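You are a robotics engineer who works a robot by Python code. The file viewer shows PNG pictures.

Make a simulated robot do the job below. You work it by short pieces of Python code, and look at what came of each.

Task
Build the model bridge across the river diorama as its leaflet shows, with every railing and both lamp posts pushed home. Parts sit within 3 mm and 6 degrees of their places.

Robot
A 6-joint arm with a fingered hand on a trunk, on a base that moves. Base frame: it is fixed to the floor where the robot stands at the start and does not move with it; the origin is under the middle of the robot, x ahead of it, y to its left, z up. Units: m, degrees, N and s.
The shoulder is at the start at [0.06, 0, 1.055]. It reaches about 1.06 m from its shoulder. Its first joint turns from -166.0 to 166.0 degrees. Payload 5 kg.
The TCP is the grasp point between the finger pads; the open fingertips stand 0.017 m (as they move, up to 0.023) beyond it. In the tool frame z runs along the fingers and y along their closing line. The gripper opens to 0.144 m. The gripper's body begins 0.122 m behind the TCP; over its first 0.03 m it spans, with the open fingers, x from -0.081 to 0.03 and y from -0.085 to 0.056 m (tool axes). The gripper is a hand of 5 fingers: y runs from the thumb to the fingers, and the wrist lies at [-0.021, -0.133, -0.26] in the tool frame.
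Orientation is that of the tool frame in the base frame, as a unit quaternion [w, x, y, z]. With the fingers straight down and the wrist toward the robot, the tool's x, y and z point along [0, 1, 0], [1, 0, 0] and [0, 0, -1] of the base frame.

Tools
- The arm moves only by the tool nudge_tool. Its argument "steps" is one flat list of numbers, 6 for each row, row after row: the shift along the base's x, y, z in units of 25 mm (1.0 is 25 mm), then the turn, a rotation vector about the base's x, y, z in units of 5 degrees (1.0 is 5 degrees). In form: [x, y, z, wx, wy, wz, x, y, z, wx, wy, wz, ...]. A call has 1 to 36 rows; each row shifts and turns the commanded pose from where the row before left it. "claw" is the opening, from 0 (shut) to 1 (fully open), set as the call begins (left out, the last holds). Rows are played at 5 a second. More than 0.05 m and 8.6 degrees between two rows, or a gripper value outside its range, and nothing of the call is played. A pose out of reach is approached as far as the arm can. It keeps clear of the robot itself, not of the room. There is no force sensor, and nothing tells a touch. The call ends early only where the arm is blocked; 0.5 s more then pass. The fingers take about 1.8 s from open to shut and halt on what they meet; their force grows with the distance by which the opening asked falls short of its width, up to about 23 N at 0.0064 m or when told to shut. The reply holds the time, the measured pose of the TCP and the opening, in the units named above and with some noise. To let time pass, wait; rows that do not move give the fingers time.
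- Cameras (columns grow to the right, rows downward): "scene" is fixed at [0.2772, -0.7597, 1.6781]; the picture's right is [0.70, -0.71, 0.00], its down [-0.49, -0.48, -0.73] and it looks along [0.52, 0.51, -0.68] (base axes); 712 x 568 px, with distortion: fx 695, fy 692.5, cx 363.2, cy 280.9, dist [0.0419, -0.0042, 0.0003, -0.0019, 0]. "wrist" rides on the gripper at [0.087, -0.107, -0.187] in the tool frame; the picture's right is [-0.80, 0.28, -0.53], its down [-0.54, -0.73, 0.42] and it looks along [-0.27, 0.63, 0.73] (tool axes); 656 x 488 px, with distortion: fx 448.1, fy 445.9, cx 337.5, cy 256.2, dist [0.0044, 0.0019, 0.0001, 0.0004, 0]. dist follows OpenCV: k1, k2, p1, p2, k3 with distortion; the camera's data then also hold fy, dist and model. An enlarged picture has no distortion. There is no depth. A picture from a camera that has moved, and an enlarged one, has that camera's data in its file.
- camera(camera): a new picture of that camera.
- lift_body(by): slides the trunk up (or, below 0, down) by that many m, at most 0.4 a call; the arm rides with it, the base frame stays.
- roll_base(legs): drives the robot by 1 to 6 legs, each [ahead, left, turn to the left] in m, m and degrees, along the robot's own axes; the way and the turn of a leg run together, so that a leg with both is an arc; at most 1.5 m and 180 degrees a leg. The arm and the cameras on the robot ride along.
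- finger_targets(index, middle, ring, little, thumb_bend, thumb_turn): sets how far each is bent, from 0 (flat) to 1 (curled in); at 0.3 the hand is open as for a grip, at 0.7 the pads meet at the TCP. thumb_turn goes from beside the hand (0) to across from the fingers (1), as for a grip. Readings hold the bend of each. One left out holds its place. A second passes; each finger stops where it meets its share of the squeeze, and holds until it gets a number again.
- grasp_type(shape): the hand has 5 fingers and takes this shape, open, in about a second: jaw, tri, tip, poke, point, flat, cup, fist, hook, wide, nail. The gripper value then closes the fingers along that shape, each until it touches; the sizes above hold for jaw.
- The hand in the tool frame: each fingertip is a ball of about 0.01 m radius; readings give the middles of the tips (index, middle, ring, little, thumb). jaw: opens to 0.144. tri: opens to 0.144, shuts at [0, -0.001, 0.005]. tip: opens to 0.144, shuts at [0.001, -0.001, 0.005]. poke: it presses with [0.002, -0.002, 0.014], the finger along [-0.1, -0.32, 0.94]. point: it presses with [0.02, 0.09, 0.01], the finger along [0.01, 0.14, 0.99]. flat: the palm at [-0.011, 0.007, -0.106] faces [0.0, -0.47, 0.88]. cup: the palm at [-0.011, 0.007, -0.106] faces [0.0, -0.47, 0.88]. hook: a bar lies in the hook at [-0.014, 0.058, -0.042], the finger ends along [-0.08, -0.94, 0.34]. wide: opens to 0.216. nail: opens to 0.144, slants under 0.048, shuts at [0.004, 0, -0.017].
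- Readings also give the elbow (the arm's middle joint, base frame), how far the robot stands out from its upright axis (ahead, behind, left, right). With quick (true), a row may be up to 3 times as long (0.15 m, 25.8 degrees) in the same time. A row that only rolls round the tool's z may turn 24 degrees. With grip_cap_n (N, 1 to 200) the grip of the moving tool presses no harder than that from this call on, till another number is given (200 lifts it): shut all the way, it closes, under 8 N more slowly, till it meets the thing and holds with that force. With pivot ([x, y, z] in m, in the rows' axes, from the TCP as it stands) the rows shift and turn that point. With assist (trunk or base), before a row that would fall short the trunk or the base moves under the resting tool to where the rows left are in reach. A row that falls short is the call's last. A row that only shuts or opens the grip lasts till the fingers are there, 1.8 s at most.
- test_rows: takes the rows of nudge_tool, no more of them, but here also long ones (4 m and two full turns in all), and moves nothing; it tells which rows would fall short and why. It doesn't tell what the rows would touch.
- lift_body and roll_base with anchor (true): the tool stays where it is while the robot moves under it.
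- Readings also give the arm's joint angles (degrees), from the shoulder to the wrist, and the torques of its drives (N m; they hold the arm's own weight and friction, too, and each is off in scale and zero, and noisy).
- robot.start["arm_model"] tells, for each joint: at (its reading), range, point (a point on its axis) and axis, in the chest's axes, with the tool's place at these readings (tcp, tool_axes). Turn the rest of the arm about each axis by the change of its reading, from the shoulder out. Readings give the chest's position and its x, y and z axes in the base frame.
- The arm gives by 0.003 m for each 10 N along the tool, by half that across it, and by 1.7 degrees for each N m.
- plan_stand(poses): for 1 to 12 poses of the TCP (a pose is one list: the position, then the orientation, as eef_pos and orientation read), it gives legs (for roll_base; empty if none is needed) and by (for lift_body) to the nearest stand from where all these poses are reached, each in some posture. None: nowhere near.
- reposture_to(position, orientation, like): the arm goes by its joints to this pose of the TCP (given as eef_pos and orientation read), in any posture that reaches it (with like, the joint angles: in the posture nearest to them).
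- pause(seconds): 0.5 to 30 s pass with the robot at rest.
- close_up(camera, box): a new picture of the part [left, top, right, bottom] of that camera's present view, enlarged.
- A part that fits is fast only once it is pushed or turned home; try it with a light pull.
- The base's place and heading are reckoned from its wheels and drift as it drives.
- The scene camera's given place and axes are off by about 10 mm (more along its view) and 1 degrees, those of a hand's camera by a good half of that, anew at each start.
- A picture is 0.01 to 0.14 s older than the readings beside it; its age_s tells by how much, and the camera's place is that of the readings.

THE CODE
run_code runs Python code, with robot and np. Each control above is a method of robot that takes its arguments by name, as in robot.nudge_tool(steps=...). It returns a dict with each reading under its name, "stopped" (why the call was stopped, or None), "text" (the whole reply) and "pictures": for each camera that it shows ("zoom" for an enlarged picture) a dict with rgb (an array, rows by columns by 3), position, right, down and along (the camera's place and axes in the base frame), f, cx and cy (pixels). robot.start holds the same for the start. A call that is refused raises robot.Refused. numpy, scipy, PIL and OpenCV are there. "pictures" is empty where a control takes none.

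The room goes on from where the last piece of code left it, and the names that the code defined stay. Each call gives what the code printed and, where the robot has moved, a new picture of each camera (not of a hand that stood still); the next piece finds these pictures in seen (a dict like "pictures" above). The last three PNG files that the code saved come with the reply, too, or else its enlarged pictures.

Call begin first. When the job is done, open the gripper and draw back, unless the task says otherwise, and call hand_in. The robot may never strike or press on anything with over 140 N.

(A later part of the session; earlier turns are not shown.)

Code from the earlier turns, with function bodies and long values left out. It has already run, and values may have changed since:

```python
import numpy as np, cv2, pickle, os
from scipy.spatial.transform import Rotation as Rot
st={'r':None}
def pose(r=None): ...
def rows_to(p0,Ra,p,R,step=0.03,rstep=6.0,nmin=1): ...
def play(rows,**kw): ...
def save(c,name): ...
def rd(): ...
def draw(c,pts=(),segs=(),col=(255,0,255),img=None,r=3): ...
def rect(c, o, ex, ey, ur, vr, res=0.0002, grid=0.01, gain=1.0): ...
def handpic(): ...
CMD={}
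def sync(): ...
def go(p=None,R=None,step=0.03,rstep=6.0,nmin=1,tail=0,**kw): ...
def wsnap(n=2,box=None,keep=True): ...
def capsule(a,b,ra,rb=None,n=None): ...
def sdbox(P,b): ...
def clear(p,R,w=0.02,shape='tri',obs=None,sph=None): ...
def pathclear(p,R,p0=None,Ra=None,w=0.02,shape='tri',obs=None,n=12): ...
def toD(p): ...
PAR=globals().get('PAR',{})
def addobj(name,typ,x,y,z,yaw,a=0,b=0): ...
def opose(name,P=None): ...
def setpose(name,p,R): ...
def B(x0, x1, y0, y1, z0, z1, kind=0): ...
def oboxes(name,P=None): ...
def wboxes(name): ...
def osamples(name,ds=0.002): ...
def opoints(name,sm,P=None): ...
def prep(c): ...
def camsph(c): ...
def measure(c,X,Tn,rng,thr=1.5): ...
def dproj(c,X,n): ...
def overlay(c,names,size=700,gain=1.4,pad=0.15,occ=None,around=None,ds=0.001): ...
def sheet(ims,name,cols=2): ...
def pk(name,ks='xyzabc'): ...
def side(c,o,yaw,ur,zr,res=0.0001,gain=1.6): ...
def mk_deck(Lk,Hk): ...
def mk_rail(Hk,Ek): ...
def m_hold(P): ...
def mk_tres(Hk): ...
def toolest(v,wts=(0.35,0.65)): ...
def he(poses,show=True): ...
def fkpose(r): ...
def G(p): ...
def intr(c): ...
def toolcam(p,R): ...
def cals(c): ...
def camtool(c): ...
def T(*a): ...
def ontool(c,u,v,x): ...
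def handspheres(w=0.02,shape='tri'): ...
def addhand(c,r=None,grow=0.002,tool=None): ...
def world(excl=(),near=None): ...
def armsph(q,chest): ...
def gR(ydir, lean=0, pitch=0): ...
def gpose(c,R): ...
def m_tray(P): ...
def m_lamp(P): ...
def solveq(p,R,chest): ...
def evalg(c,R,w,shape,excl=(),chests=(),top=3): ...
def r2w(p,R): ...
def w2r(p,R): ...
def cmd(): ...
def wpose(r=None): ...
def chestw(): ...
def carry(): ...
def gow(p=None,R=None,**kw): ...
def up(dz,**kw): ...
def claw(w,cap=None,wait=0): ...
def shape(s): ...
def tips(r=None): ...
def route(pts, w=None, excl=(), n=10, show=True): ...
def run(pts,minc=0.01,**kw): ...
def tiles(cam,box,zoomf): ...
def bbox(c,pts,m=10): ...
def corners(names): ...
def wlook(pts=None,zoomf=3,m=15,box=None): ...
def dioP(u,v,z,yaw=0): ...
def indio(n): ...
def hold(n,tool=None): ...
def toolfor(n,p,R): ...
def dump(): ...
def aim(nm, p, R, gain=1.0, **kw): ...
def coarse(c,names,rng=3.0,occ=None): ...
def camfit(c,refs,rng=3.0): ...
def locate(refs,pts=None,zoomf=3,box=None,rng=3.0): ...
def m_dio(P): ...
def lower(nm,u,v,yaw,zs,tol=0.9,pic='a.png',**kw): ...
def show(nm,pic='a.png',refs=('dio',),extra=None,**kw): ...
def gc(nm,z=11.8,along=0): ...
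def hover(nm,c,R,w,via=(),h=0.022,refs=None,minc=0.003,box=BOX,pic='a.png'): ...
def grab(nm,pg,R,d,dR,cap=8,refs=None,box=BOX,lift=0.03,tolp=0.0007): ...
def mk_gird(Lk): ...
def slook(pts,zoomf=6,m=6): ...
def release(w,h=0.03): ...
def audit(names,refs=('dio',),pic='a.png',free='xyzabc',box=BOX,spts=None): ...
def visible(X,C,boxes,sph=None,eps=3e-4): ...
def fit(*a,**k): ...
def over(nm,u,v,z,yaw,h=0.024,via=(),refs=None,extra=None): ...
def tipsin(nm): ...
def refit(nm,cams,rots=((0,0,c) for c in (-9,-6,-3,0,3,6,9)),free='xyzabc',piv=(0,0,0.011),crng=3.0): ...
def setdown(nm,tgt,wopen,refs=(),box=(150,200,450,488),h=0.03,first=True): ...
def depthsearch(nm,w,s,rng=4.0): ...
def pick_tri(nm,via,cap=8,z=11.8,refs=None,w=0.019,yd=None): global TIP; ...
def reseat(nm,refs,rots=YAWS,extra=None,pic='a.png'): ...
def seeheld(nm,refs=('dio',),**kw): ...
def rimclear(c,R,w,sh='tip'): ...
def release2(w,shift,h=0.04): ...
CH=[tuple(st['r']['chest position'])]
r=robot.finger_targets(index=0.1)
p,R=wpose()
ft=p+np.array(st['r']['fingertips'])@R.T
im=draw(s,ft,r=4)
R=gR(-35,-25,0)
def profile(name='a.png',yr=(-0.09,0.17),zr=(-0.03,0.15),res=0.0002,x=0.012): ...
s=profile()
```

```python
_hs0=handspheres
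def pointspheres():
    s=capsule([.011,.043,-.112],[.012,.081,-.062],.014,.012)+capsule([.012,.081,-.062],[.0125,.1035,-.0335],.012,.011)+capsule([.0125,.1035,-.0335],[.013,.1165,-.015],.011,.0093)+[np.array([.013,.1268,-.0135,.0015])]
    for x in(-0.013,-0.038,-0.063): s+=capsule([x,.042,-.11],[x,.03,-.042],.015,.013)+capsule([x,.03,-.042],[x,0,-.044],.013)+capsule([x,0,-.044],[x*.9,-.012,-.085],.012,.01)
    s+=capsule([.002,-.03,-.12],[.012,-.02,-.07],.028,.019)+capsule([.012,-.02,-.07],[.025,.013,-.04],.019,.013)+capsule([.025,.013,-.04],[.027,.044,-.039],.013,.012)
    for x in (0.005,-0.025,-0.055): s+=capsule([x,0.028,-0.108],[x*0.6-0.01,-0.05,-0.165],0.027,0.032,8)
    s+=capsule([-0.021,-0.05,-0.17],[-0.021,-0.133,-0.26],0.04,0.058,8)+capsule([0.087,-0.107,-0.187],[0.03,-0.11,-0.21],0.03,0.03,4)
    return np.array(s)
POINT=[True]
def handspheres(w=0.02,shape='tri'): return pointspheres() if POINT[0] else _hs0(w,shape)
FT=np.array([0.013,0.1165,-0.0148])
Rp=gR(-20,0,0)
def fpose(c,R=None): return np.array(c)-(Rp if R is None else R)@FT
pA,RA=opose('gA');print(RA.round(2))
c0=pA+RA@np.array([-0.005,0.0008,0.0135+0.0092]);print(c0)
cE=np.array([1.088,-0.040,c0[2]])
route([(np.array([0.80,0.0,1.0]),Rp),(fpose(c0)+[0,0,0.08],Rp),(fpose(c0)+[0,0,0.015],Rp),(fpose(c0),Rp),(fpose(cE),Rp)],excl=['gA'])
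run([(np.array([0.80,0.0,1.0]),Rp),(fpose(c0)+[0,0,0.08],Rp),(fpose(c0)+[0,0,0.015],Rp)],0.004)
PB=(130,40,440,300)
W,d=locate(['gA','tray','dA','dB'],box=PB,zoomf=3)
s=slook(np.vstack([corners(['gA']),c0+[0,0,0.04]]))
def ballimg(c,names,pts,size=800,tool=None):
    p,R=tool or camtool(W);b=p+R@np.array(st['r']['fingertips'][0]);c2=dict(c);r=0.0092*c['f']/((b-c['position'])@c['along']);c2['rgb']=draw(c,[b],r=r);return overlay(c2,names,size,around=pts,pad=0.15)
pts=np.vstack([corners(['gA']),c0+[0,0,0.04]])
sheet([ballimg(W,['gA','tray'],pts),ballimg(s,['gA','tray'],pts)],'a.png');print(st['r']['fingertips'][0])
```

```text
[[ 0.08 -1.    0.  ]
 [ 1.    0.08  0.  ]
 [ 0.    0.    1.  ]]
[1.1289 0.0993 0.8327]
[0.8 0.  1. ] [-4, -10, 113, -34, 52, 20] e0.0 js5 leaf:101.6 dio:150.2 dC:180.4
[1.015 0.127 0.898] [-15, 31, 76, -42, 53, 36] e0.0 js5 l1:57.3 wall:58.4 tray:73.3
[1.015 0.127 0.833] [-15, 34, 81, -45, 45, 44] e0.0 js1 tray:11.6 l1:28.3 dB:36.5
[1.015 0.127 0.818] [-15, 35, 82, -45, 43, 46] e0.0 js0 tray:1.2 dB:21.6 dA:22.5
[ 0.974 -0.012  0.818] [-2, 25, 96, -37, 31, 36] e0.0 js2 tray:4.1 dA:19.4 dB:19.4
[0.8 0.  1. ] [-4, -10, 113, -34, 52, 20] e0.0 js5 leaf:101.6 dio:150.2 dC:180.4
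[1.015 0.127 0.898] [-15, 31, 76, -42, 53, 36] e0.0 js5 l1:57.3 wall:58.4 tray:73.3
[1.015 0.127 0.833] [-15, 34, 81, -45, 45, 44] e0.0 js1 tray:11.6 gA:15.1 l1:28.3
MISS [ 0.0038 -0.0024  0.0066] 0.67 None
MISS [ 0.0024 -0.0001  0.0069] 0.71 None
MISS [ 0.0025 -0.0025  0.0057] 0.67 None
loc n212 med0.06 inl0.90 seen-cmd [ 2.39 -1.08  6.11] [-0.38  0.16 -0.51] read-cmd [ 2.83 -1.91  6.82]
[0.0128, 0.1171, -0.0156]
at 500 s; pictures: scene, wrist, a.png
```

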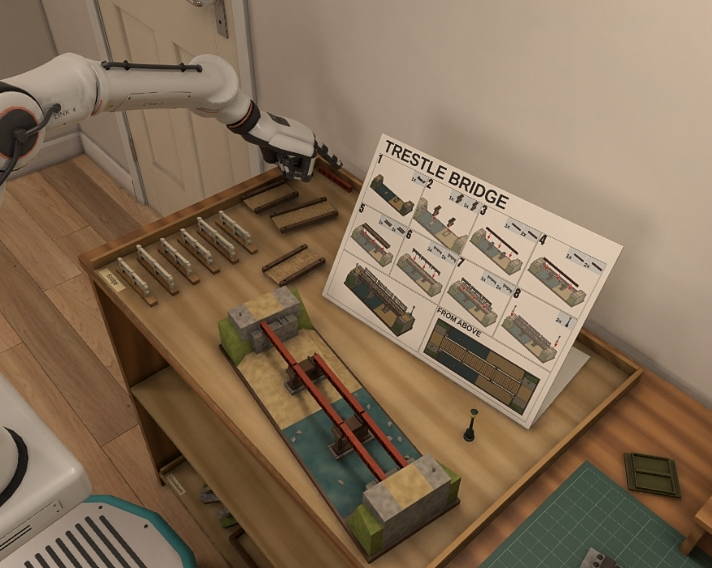

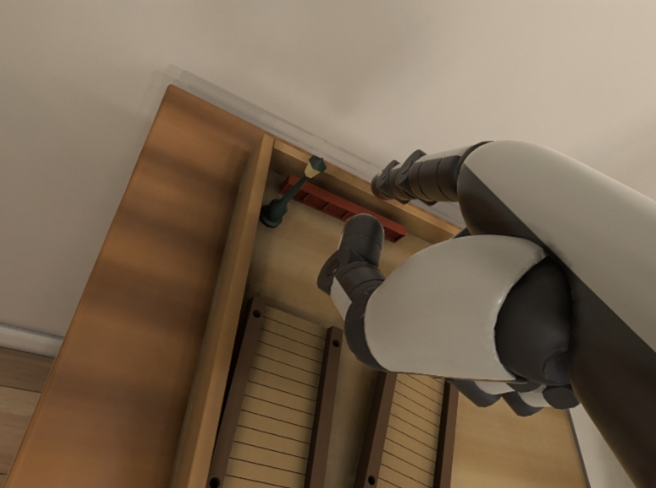

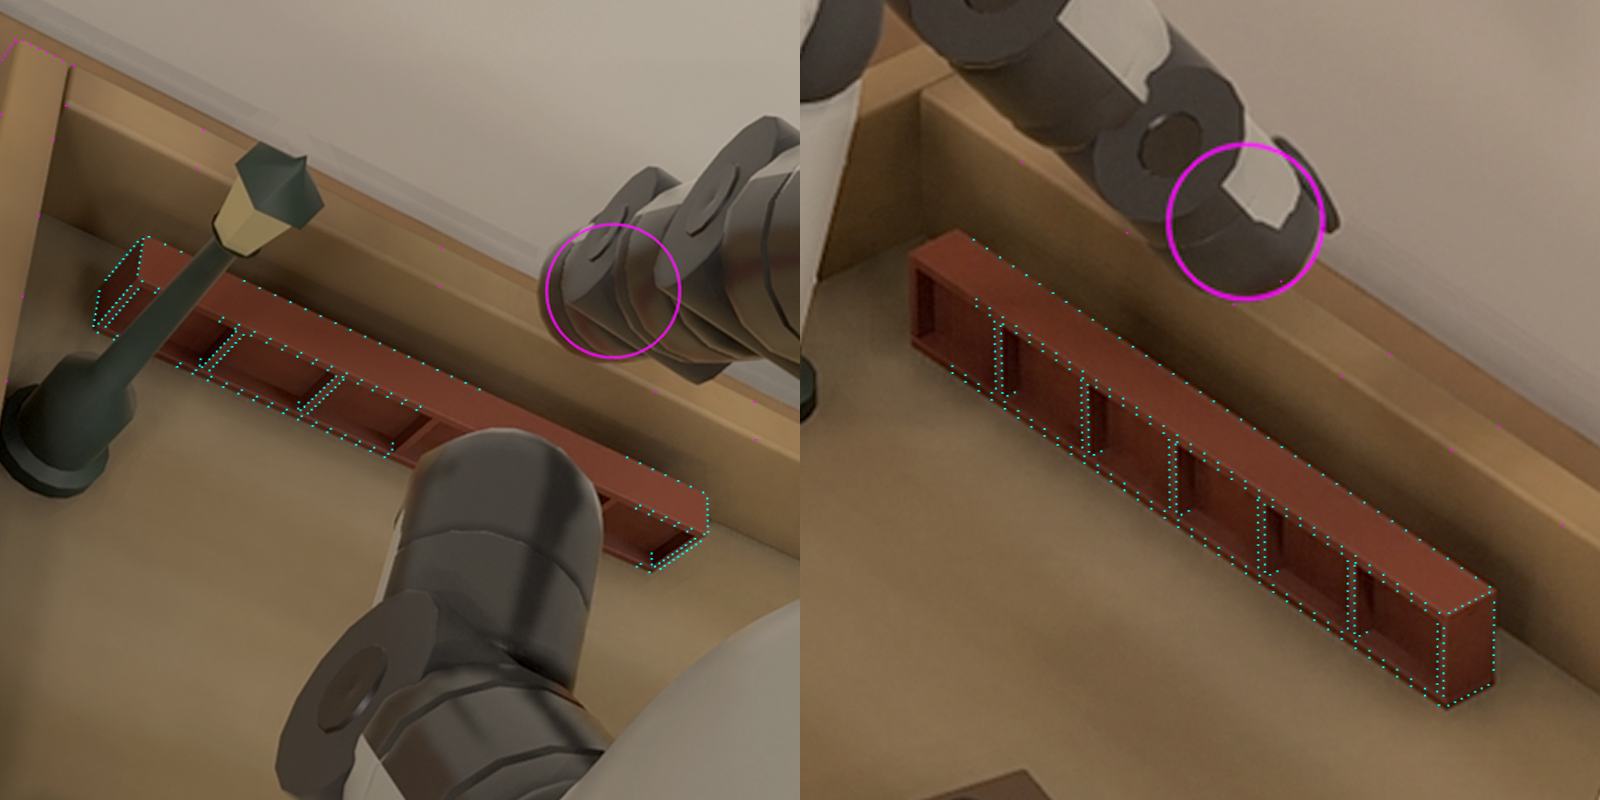

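```python
FT=np.array([0.0133,0.1168,-0.0152])
def ballsee(refs=('tray','dA','dB'),free='xyc',pic='a.png',nm='gA'):
    global W,s
    W=wlook(None,3,box=(200,100,440,400));camfit(W,list(refs)+[nm])
    pts=np.vstack([corners([nm]),opose(nm)[0]+[0,0,0.05]]);s=slook(pts)
    i_=fit([nm]+list(refs),[W,s],pk(nm,free),[0],rngs=(1.5,0.8,0.5,0.3),verbose=False)
    p,R=camtool(W);b=p+R@FT;pp,RR=opose(nm)
    print('ball in part',(RR.T@(b-pp)*1000).round(2),'part',[round(PAR[k],1) for k in pk(nm)],{k:v for k,v in i_['cams'].items() if k[1]==nm},'seen-cmd',((p-cmd()[0])*1000).round(1),st['r']['fingertips'][0])
    if pic: sheet([ballimg(W,[nm],pts),ballimg(s,[nm],pts)],pic)
    return b
p,R=camtool(W);b=p+R@FT
gow(cmd()[0]+(c0+[0,0,0.003]-b),step=0.005)
b=ballsee()
```

```text
MISS [ 0.0031 -0.0012  0.0059] 0.71 None
ball in part [-4.05  0.85 25.59] part [1130.0, 104.1, 810.0, 0.0, 0.0, 85.5] {(0, 'gA'): (224, 231), (1, 'gA'): (220, 254)} seen-cmd [ 2.4 -0.2  5.9] [0.0135, 0.1208, -0.0183]
at 502 s; pictures: scene, wrist, a.png
```

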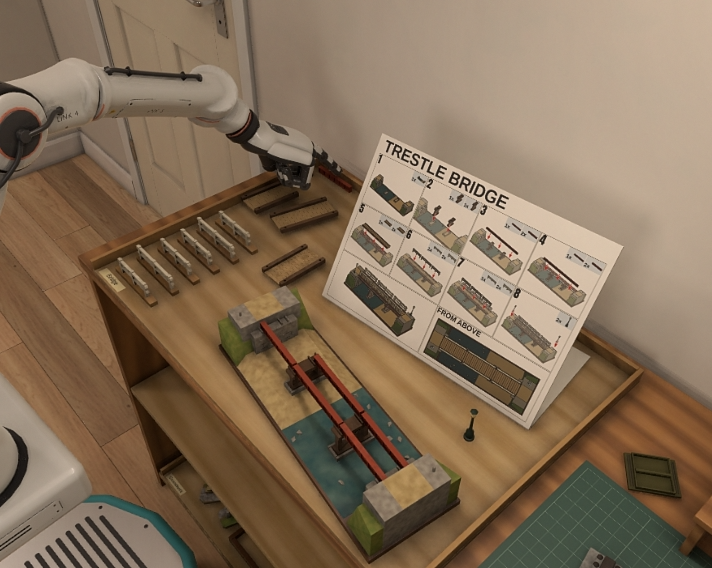

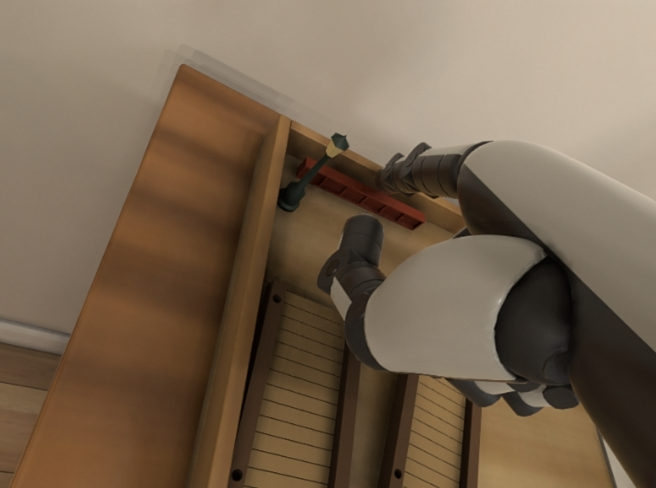

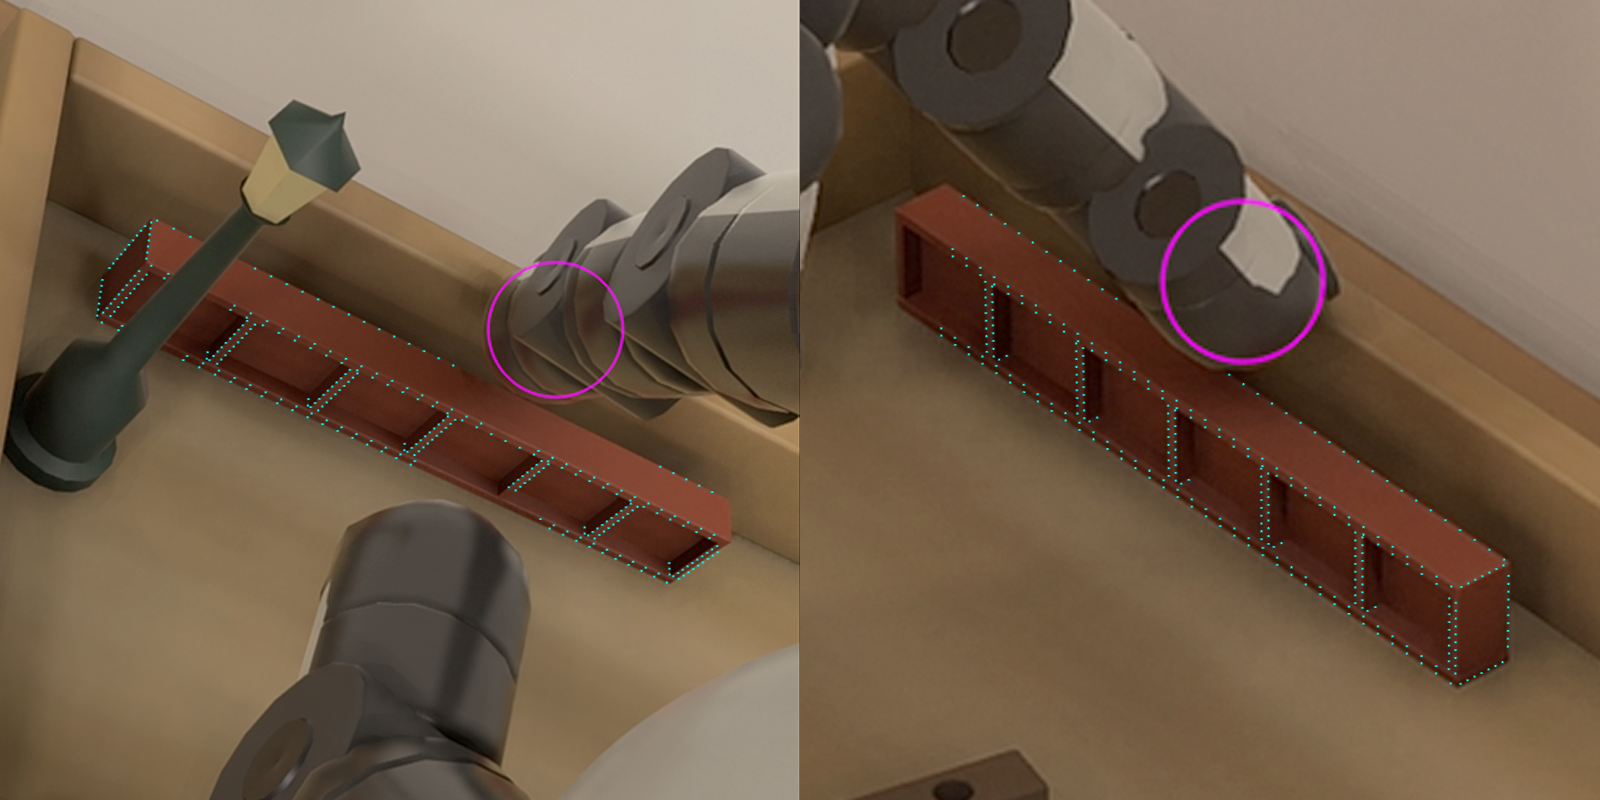

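```python
print(st['r']['bend'])
for k in range(3): rd();print(st['r']['fingertips'][0])
for k in range(3):
    up(0.002);rd();print(k,st['r']['fingertips'][0],st['r']['bend'][0])
b=ballsee()
```

```text
[0.1, 1.0, 1.0, 1.0, 0.99, 0.87]
[0.0128, 0.1202, -0.0181]
[0.0131, 0.1169, -0.0147]
[0.0127, 0.1122, -0.0113]
MISS [ 0.0024 -0.001   0.0055] 0.74 None
0 [0.0142, 0.1208, -0.0182] 0.1
MISS [ 0.0028 -0.0013  0.0058] 0.74 None
1 [0.013, 0.1137, -0.0132] 0.13
MISS [ 0.0028 -0.0016  0.0068] 0.79 None
2 [0.0122, 0.1184, -0.0157] 0.11
ball in part [-4.57  0.76 31.56] part [1129.9, 104.1, 810.0, 0.0, 0.0, 85.5] {(0, 'gA'): (217, 224), (1, 'gA'): (212, 262)} seen-cmd [ 2.4 -0.7  5.9] [0.0138, 0.1144, -0.0134]
at 508 s; pictures: scene, wrist, a.png
```

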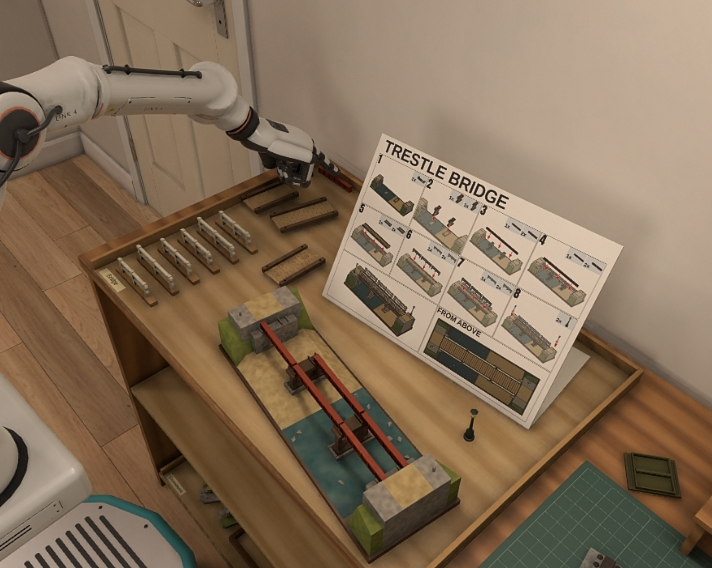

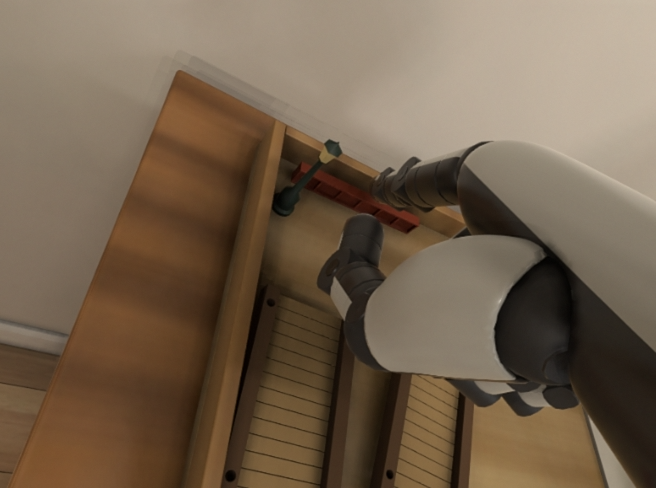

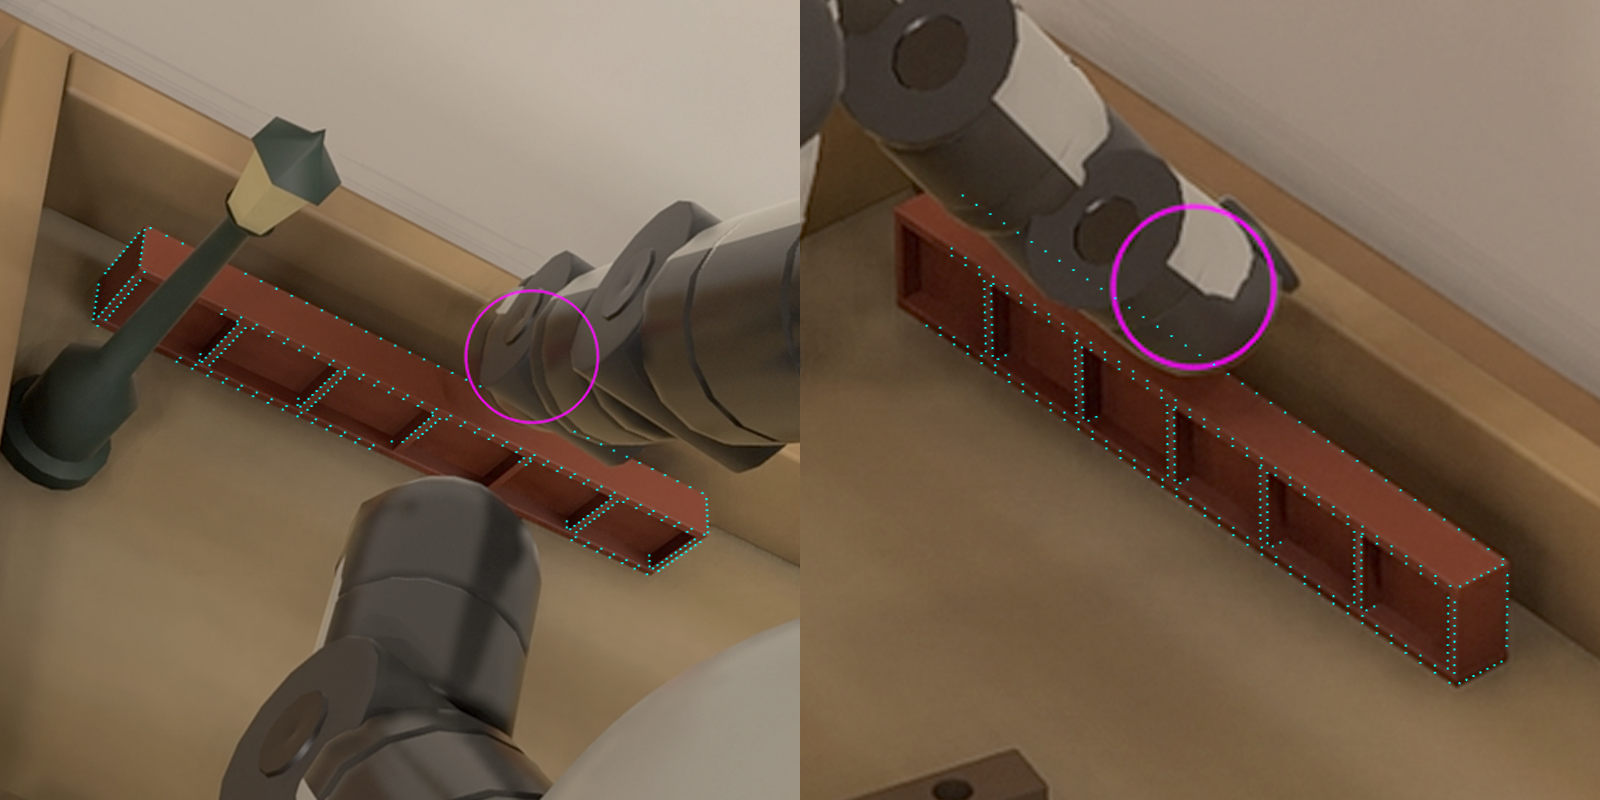

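```python
_go0=go
def go(p=None,R=None,step=0.03,rstep=6.0,nmin=1,tail=0,**kw):
    p=CMD['p'] if p is None else np.array(p,float); R=CMD['R'] if R is None else R
    r=play(rows_to(CMD['p'],CMD['R'],p,R,step,rstep,nmin)+[[0]*6]*tail,**kw)
    CMD['p'],CMD['R']=p.copy(),R.copy()
    p1,R1=pose(); e=np.linalg.norm(p1-p); er=np.degrees(Rot.from_matrix(R@R1.T).magnitude())
    if r['stopped'] or e>0.010 or er>2:
        print('MISS',(p1-p).round(4),round(er,2),r['stopped']); 
        if r['stopped']: CMD['p'],CMD['R']=p1,R1; raise RuntimeError('stopped: '+r['text'])
    return r
up(0.02,step=0.01);gow(cmd()[0]+[-0.06,0,0.03])
def steady(n=5):
    a=[]
    for k in range(n): rd();a.append(st['r']['fingertips'])
    a=np.array(a)*1000;print(st['r']['bend'],'\n mean',a.mean(0).round(1).tolist(),'\n range',np.ptp(a,axis=0).max(1).round(1))
steady()
shape('point');rd();steady()
```

```text
[0.1, 1.0, 1.0, 1.0, 0.99, 0.87] 
 mean [[13.0, 121.6, -18.4], [-13.2, -10.0, -81.8], [-35.0, -14.4, -89.5], [-53.7, -14.2, -94.7], [27.0, 43.9, -37.9]] 
 range [0. 0. 0. 0. 0.]
[0.28, 1.0, 1.0, 1.0, 0.99, 0.87] 
 mean [[20.4, 89.8, 0.5], [-13.2, -10.0, -81.8], [-35.0, -14.4, -89.5], [-53.7, -14.2, -94.7], [24.9, 44.3, -38.9]] 
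 range [0. 0. 0. 0. 0.]
at 516 s; pictures: scene, wrist
```

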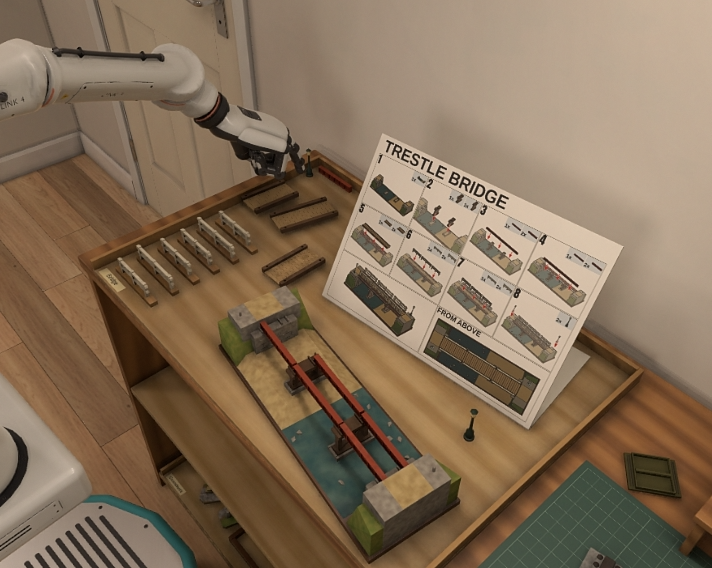

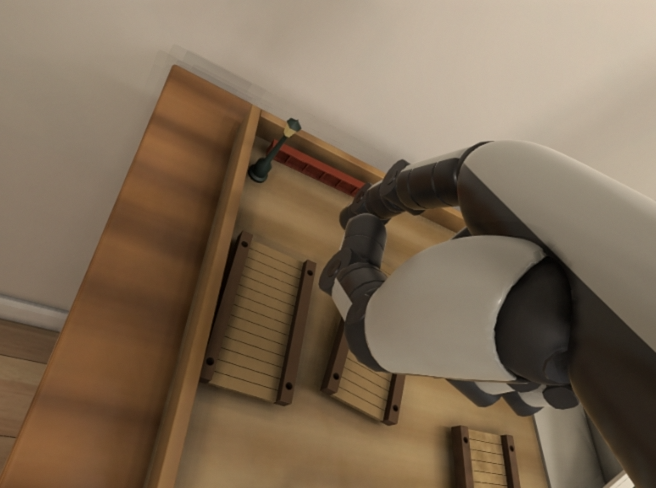

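```python
def pointspheres():
    s=capsule([.011,.043,-.112],[.015,.072,-.058],.014,.012)+capsule([.015,.072,-.058],[.0185,.085,-.022],.012,.011)+capsule([.0185,.085,-.022],[.0204,.0898,.0005],.011,.0093)+[np.array([.0204,.0985,.0055,.0015])]
    for x in(-0.013,-0.038,-0.063): s+=capsule([x,.042,-.11],[x,.03,-.042],.015,.013)+capsule([x,.03,-.042],[x,0,-.044],.013)+capsule([x,0,-.044],[x*.9,-.012,-.085],.012,.01)
    s+=capsule([.002,-.03,-.12],[.012,-.02,-.07],.028,.019)+capsule([.012,-.02,-.07],[.025,.013,-.04],.019,.013)+capsule([.025,.013,-.04],[.027,.044,-.039],.013,.012)
    for x in (0.005,-0.025,-0.055): s+=capsule([x,0.028,-0.108],[x*0.6-0.01,-0.05,-0.165],0.027,0.032,8)
    s+=capsule([-0.021,-0.05,-0.17],[-0.021,-0.133,-0.26],0.04,0.058,8)+capsule([0.087,-0.107,-0.187],[0.03,-0.11,-0.21],0.03,0.03,4)
    return np.array(s)
FT=np.array([0.0204,0.0898,0.0005])
for pt in(8,-8): print(pt,(gR(-20,0,pt)@[0,0,1]).round(2))
Rp=gR(-20,0,-8) if (gR(-20,0,-8)@[0,0,1])[0]>0 else gR(-20,0,8)
route([(fpose(c0)+[0,0,0.03],Rp),(fpose(c0),Rp),(fpose(cE),Rp)],excl=['gA'])
run([(fpose(c0)+[-0.005,0,0.03],Rp),(fpose(c0)+[-0.005,0,0.008],Rp)],0.002,step=0.015)
b=ballsee();steady(3)
```

```text
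8 [-0.13  0.05 -0.99]
-8 [ 0.13 -0.05 -0.99]
[1.038 0.111 0.851] [-14, 32, 84, -56, 39, 57] e0.0 js2 tray:24.6 l1:28.3 dA:37.6
[1.038 0.111 0.821] [-14, 34, 85, -59, 36, 62] e0.0 js1 tray:2.1 l1:24.3 dB:25.8
[ 0.997 -0.029  0.821] [-1, 25, 99, -55, 22, 57] e0.0 js2 tray:5.1 dB:23.6 leaf:26.1
[1.033 0.111 0.851] [-14, 31, 85, -57, 38, 57] e0.0 js3 tray:26.7 gA:30.0 l1:30.8
[1.033 0.111 0.829] [-14, 33, 86, -59, 36, 61] e0.0 js0 gA:8.0 tray:8.8 l1:27.1
ball in part [-6.09  3.88 36.46] part [1130.0, 104.1, 810.0, 0.0, 0.0, 85.6] {(0, 'gA'): (151, 152), (1, 'gA'): (176, 199)} seen-cmd [ 1.8 -0.3  5.9] [0.0204, 0.0898, 0.0005]
[0.28, 1.0, 1.0, 1.0, 0.99, 0.87] 
 mean [[20.4, 89.8, 0.5], [-13.2, -10.0, -81.8], [-35.0, -14.4, -89.5], [-53.7, -14.2, -94.7], [24.9, 44.3, -38.9]] 
 range [0. 0. 0. 0. 0.]
at 521 s; pictures: scene, wrist, a.png
```

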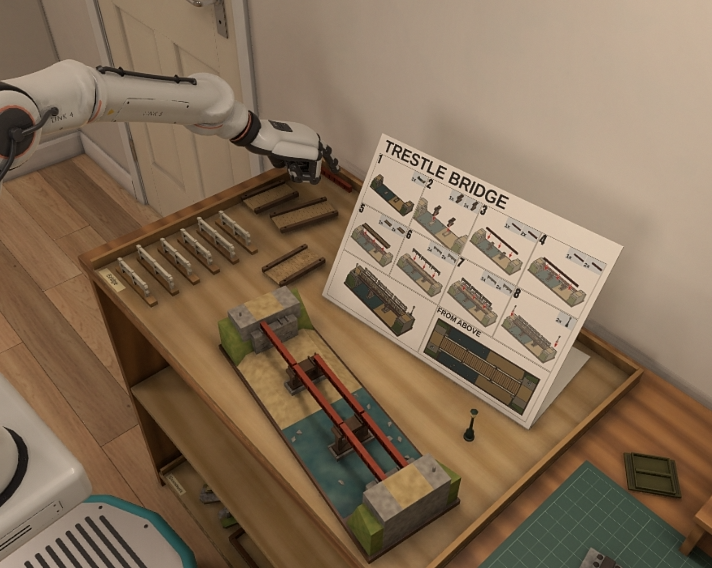

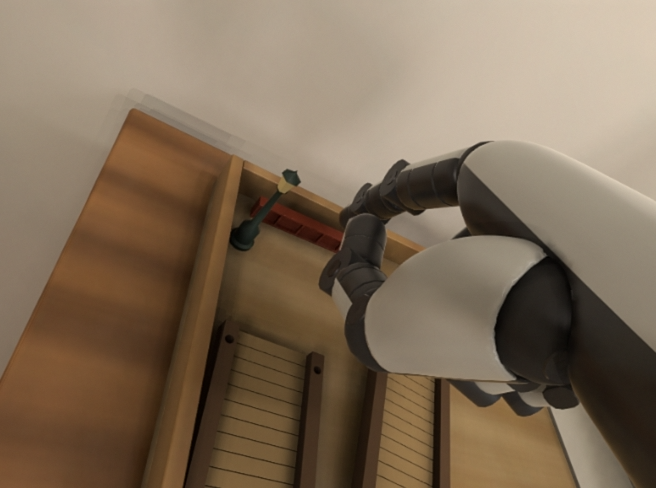

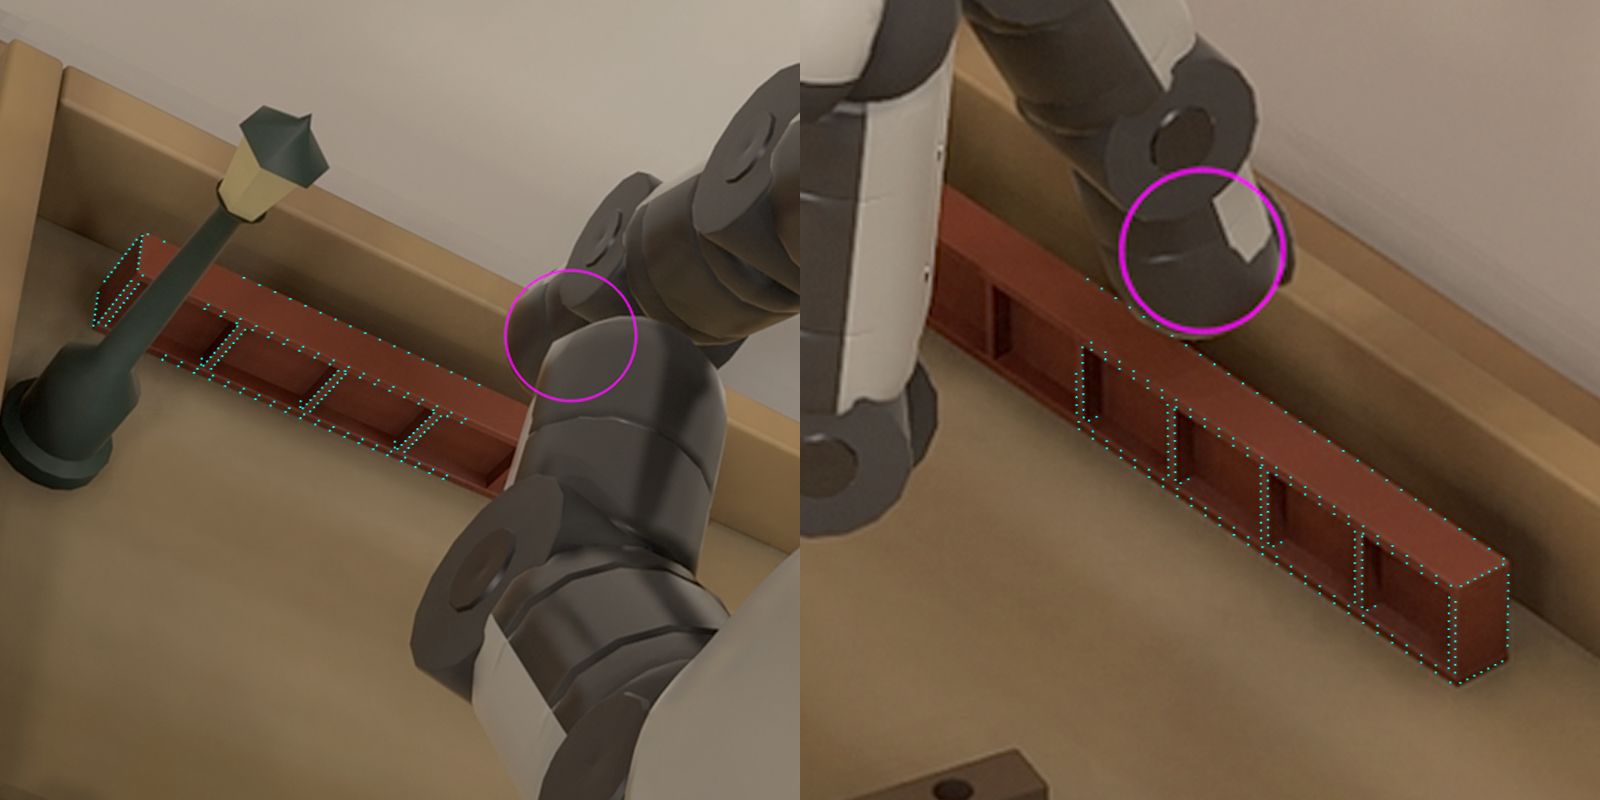

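```python
pA,RA=opose('gA')
gow(cmd()[0]+(pA+RA@np.array([-0.005,0.0009,0.0256])-b),step=0.003);b=ballsee(pic=None)
def touch(dirv=(0,0,-1),n=10,stp=0.0004,thr=0.0005,idx=0):
    f0=np.array(rd()['fingertips'][idx]);t0=np.array(st['r']['joint torques'])
    for k in range(n):
        gow(cmd()[0]+np.array(dirv)*stp);rd();f=np.array(st['r']['fingertips'][idx]);print(k,((f-f0)*1000).round(1),(np.array(st['r']['joint torques'])-t0).round(1))
        if np.linalg.norm(f-f0)>=thr: return True
    return False
touch(n=9);b=ballsee()
```

```text
ball in part [-4.9   0.45 25.46] part [1129.9, 104.1, 810.0, 0.0, 0.0, 85.6] {(0, 'gA'): (153, 157), (1, 'gA'): (154, 179)} seen-cmd [ 2.3 -0.2  5.7] [0.0204, 0.0898, 0.0005]
0 [0. 0. 0.] [-0.2  0.2 -0.1  0.7 -0.   0.  -0. ]
1 [0. 0. 0.] [ 0.3 -0.4  0.1  0.3  0.   0.   0. ]
2 [0. 0. 0.] [ 0.4 -0.1  0.4  0.2  0.   0.   0. ]
3 [0. 0. 0.] [-0.1 -0.7  0.2  1.  -0.   0.2  0.1]
4 [0. 0. 0.] [ 0.2 -0.2  0.1  0.   0.1  0.   0.1]
5 [0. 0. 0.] [-0.  -0.4  0.5 -0.1  0.1  0.1  0. ]
6 [0. 0. 0.] [-0.3 -0.   0.   0.4  0.1  0.1  0.1]
7 [0. 0. 0.] [-0.2  0.2  0.3  0.3  0.1  0.1  0.1]
8 [0. 0. 0.] [ 0.1 -0.1 -0.5 -0.2  0.1  0.1  0. ]
ball in part [-5.47  0.33 22.93] part [1129.8, 104.0, 810.0, 0.0, 0.0, 85.6] {(0, 'gA'): (152, 154), (1, 'gA'): (144, 175)} seen-cmd [ 2.2 -0.8  6.8] [0.0204, 0.0898, 0.0005]
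at 531 s; pictures: scene, wrist, a.png
```

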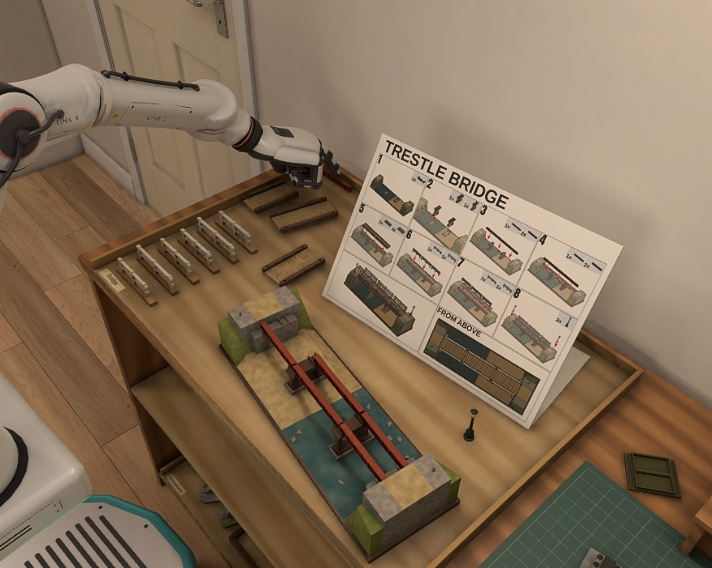

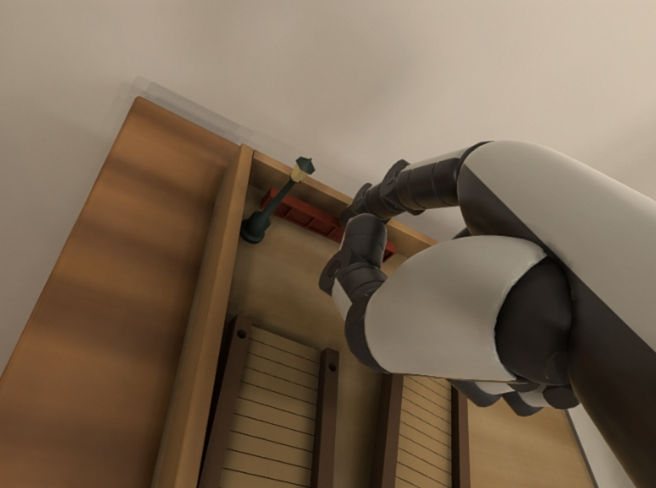

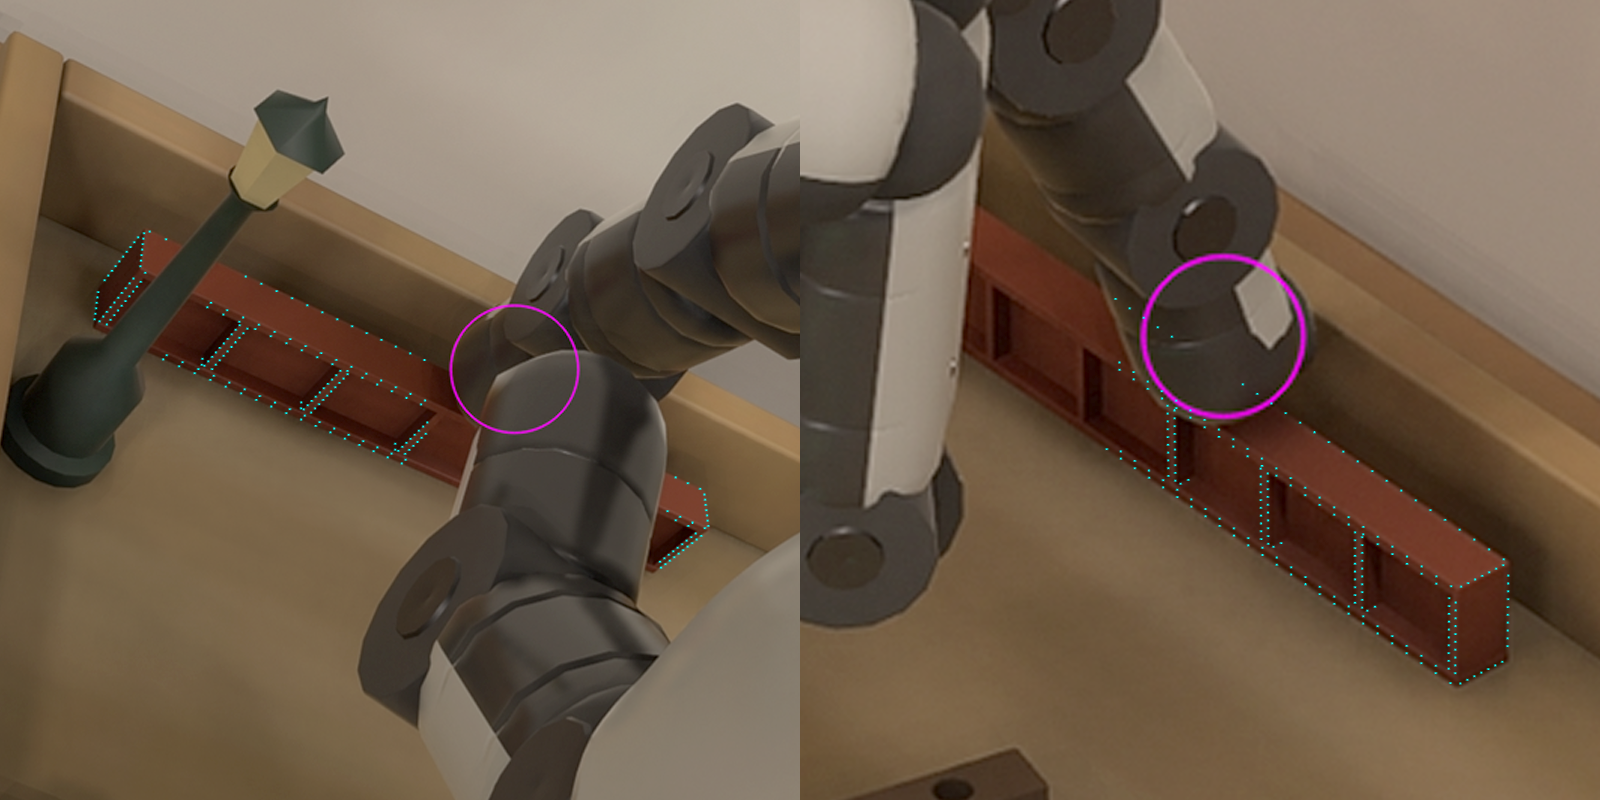

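```python
def drag(L,ang,dz=0,pic='a.png',refs=('tray','dA','dB'),step=0.004):
    pA,RA=opose('gA');dv=RA@np.array([-np.cos(np.radians(ang)),np.sin(np.radians(ang)),0])*L
    gow(cmd()[0]+dv+[0,0,dz],step=step);rd()
    s0=slook(np.vstack([corners(['gA']),corners(['gA'])+dv]));best=None
    for f in np.linspace(0,1,int(L/0.004)+2):
        setpose('gA',pA+dv*f,RA);d=coarse(s0,['gA'],2.0);d=d-s0['along']*d[2]/s0['along'][2];setpose('gA',pA+dv*f+d,RA)
        i_=fit(['gA'],[s0],pk('gA','xyc'),[],rngs=(1.5,1,0.5),verbose=False);sc=sum(v[0] for v in i_['cams'].values())
        if best is None or sc>best[0]: best=(sc,opose('gA'),f)
    setpose('gA',*best[1]);print('followed',best[2],best[0]);return ballsee(refs=refs,pic=pic)
b=drag(0.015,9,dz=-0.0003)
```

```text
followed 0.25 130
ball in part [-15.79   1.81  22.81] part [1128.6, 100.3, 810.0, 0.0, 0.0, 85.6] {(0, 'gA'): (142, 146), (1, 'gA'): (123, 153)} seen-cmd [ 2.2 -0.2  7. ] [0.0204, 0.0898, 0.0005]
at 533 s; pictures: scene, wrist, a.png
```

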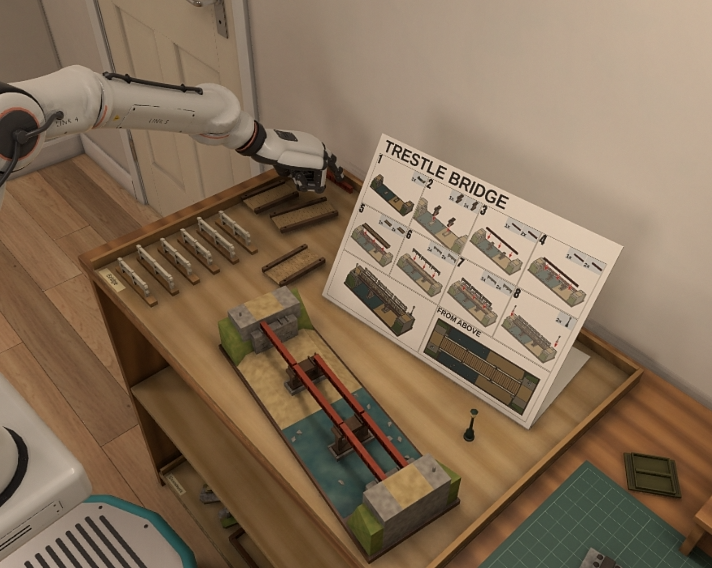

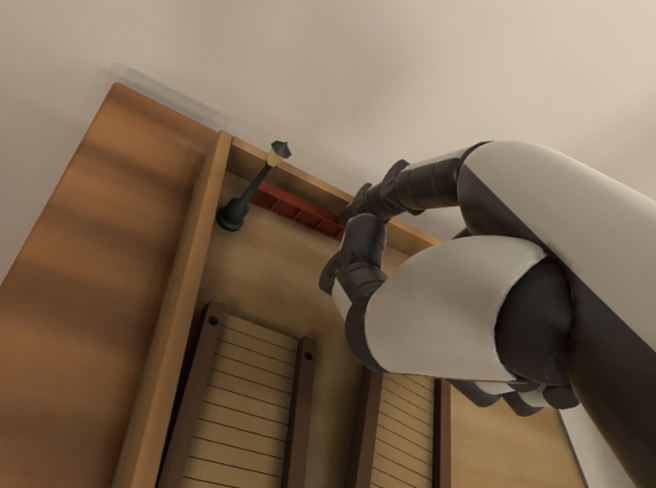

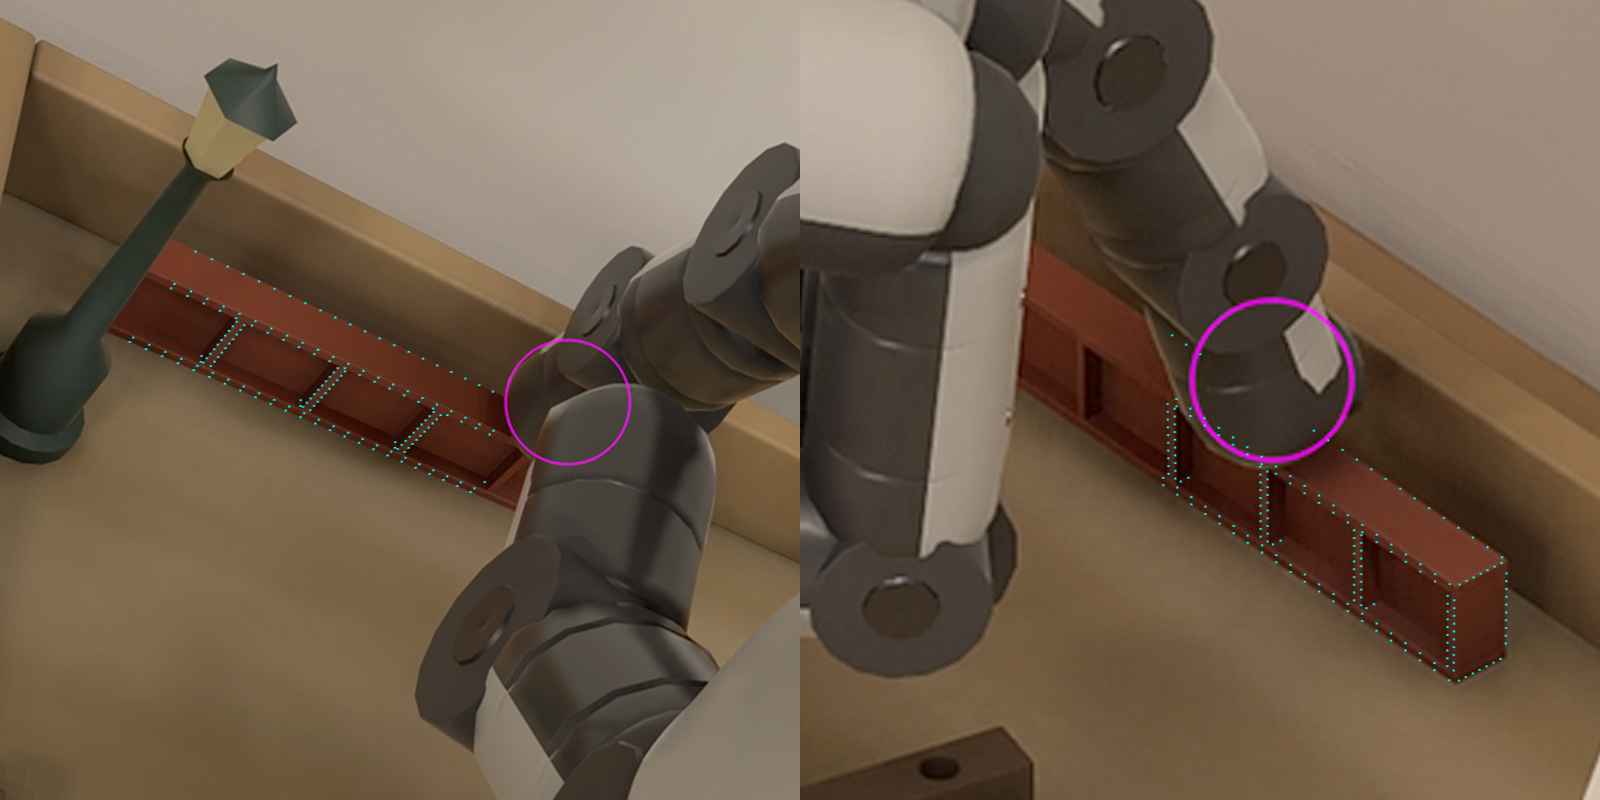

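```python
def repress(b,x,y,dz):
    pA,RA=opose('gA');t=pA+RA@np.array([x,y,0]);dv=t-b;dv[2]=0
    up(0.005,step=0.003);gow(cmd()[0]+dv,step=0.01);rd();up(-0.003,step=0.003);up(-0.002+dz,step=0.001);return ballsee(pic=None)
b=repress(b,0.008,-0.0003,-0.001)
b=drag(0.015,9,dz=0,step=0.003)
```

```text
ball in part [ 8.22 -1.13 21.1 ] part [1127.9, 100.1, 810.0, 0.0, 0.0, 85.5] {(0, 'gA'): (129, 148), (1, 'gA'): (180, 209)} seen-cmd [ 2.4 -0.2  5.9] [0.0192, 0.0887, 0.0]
followed 0.75 180
ball in part [ 7.98  0.15 21.14] part [1125.2, 86.4, 810.0, 0.0, 0.0, 85.7] {(0, 'gA'): (164, 175), (1, 'gA'): (185, 210)} seen-cmd [1.9 0.6 6. ] [0.02, 0.0891, -0.0004]
at 541 s; pictures: scene, wrist, a.png
```

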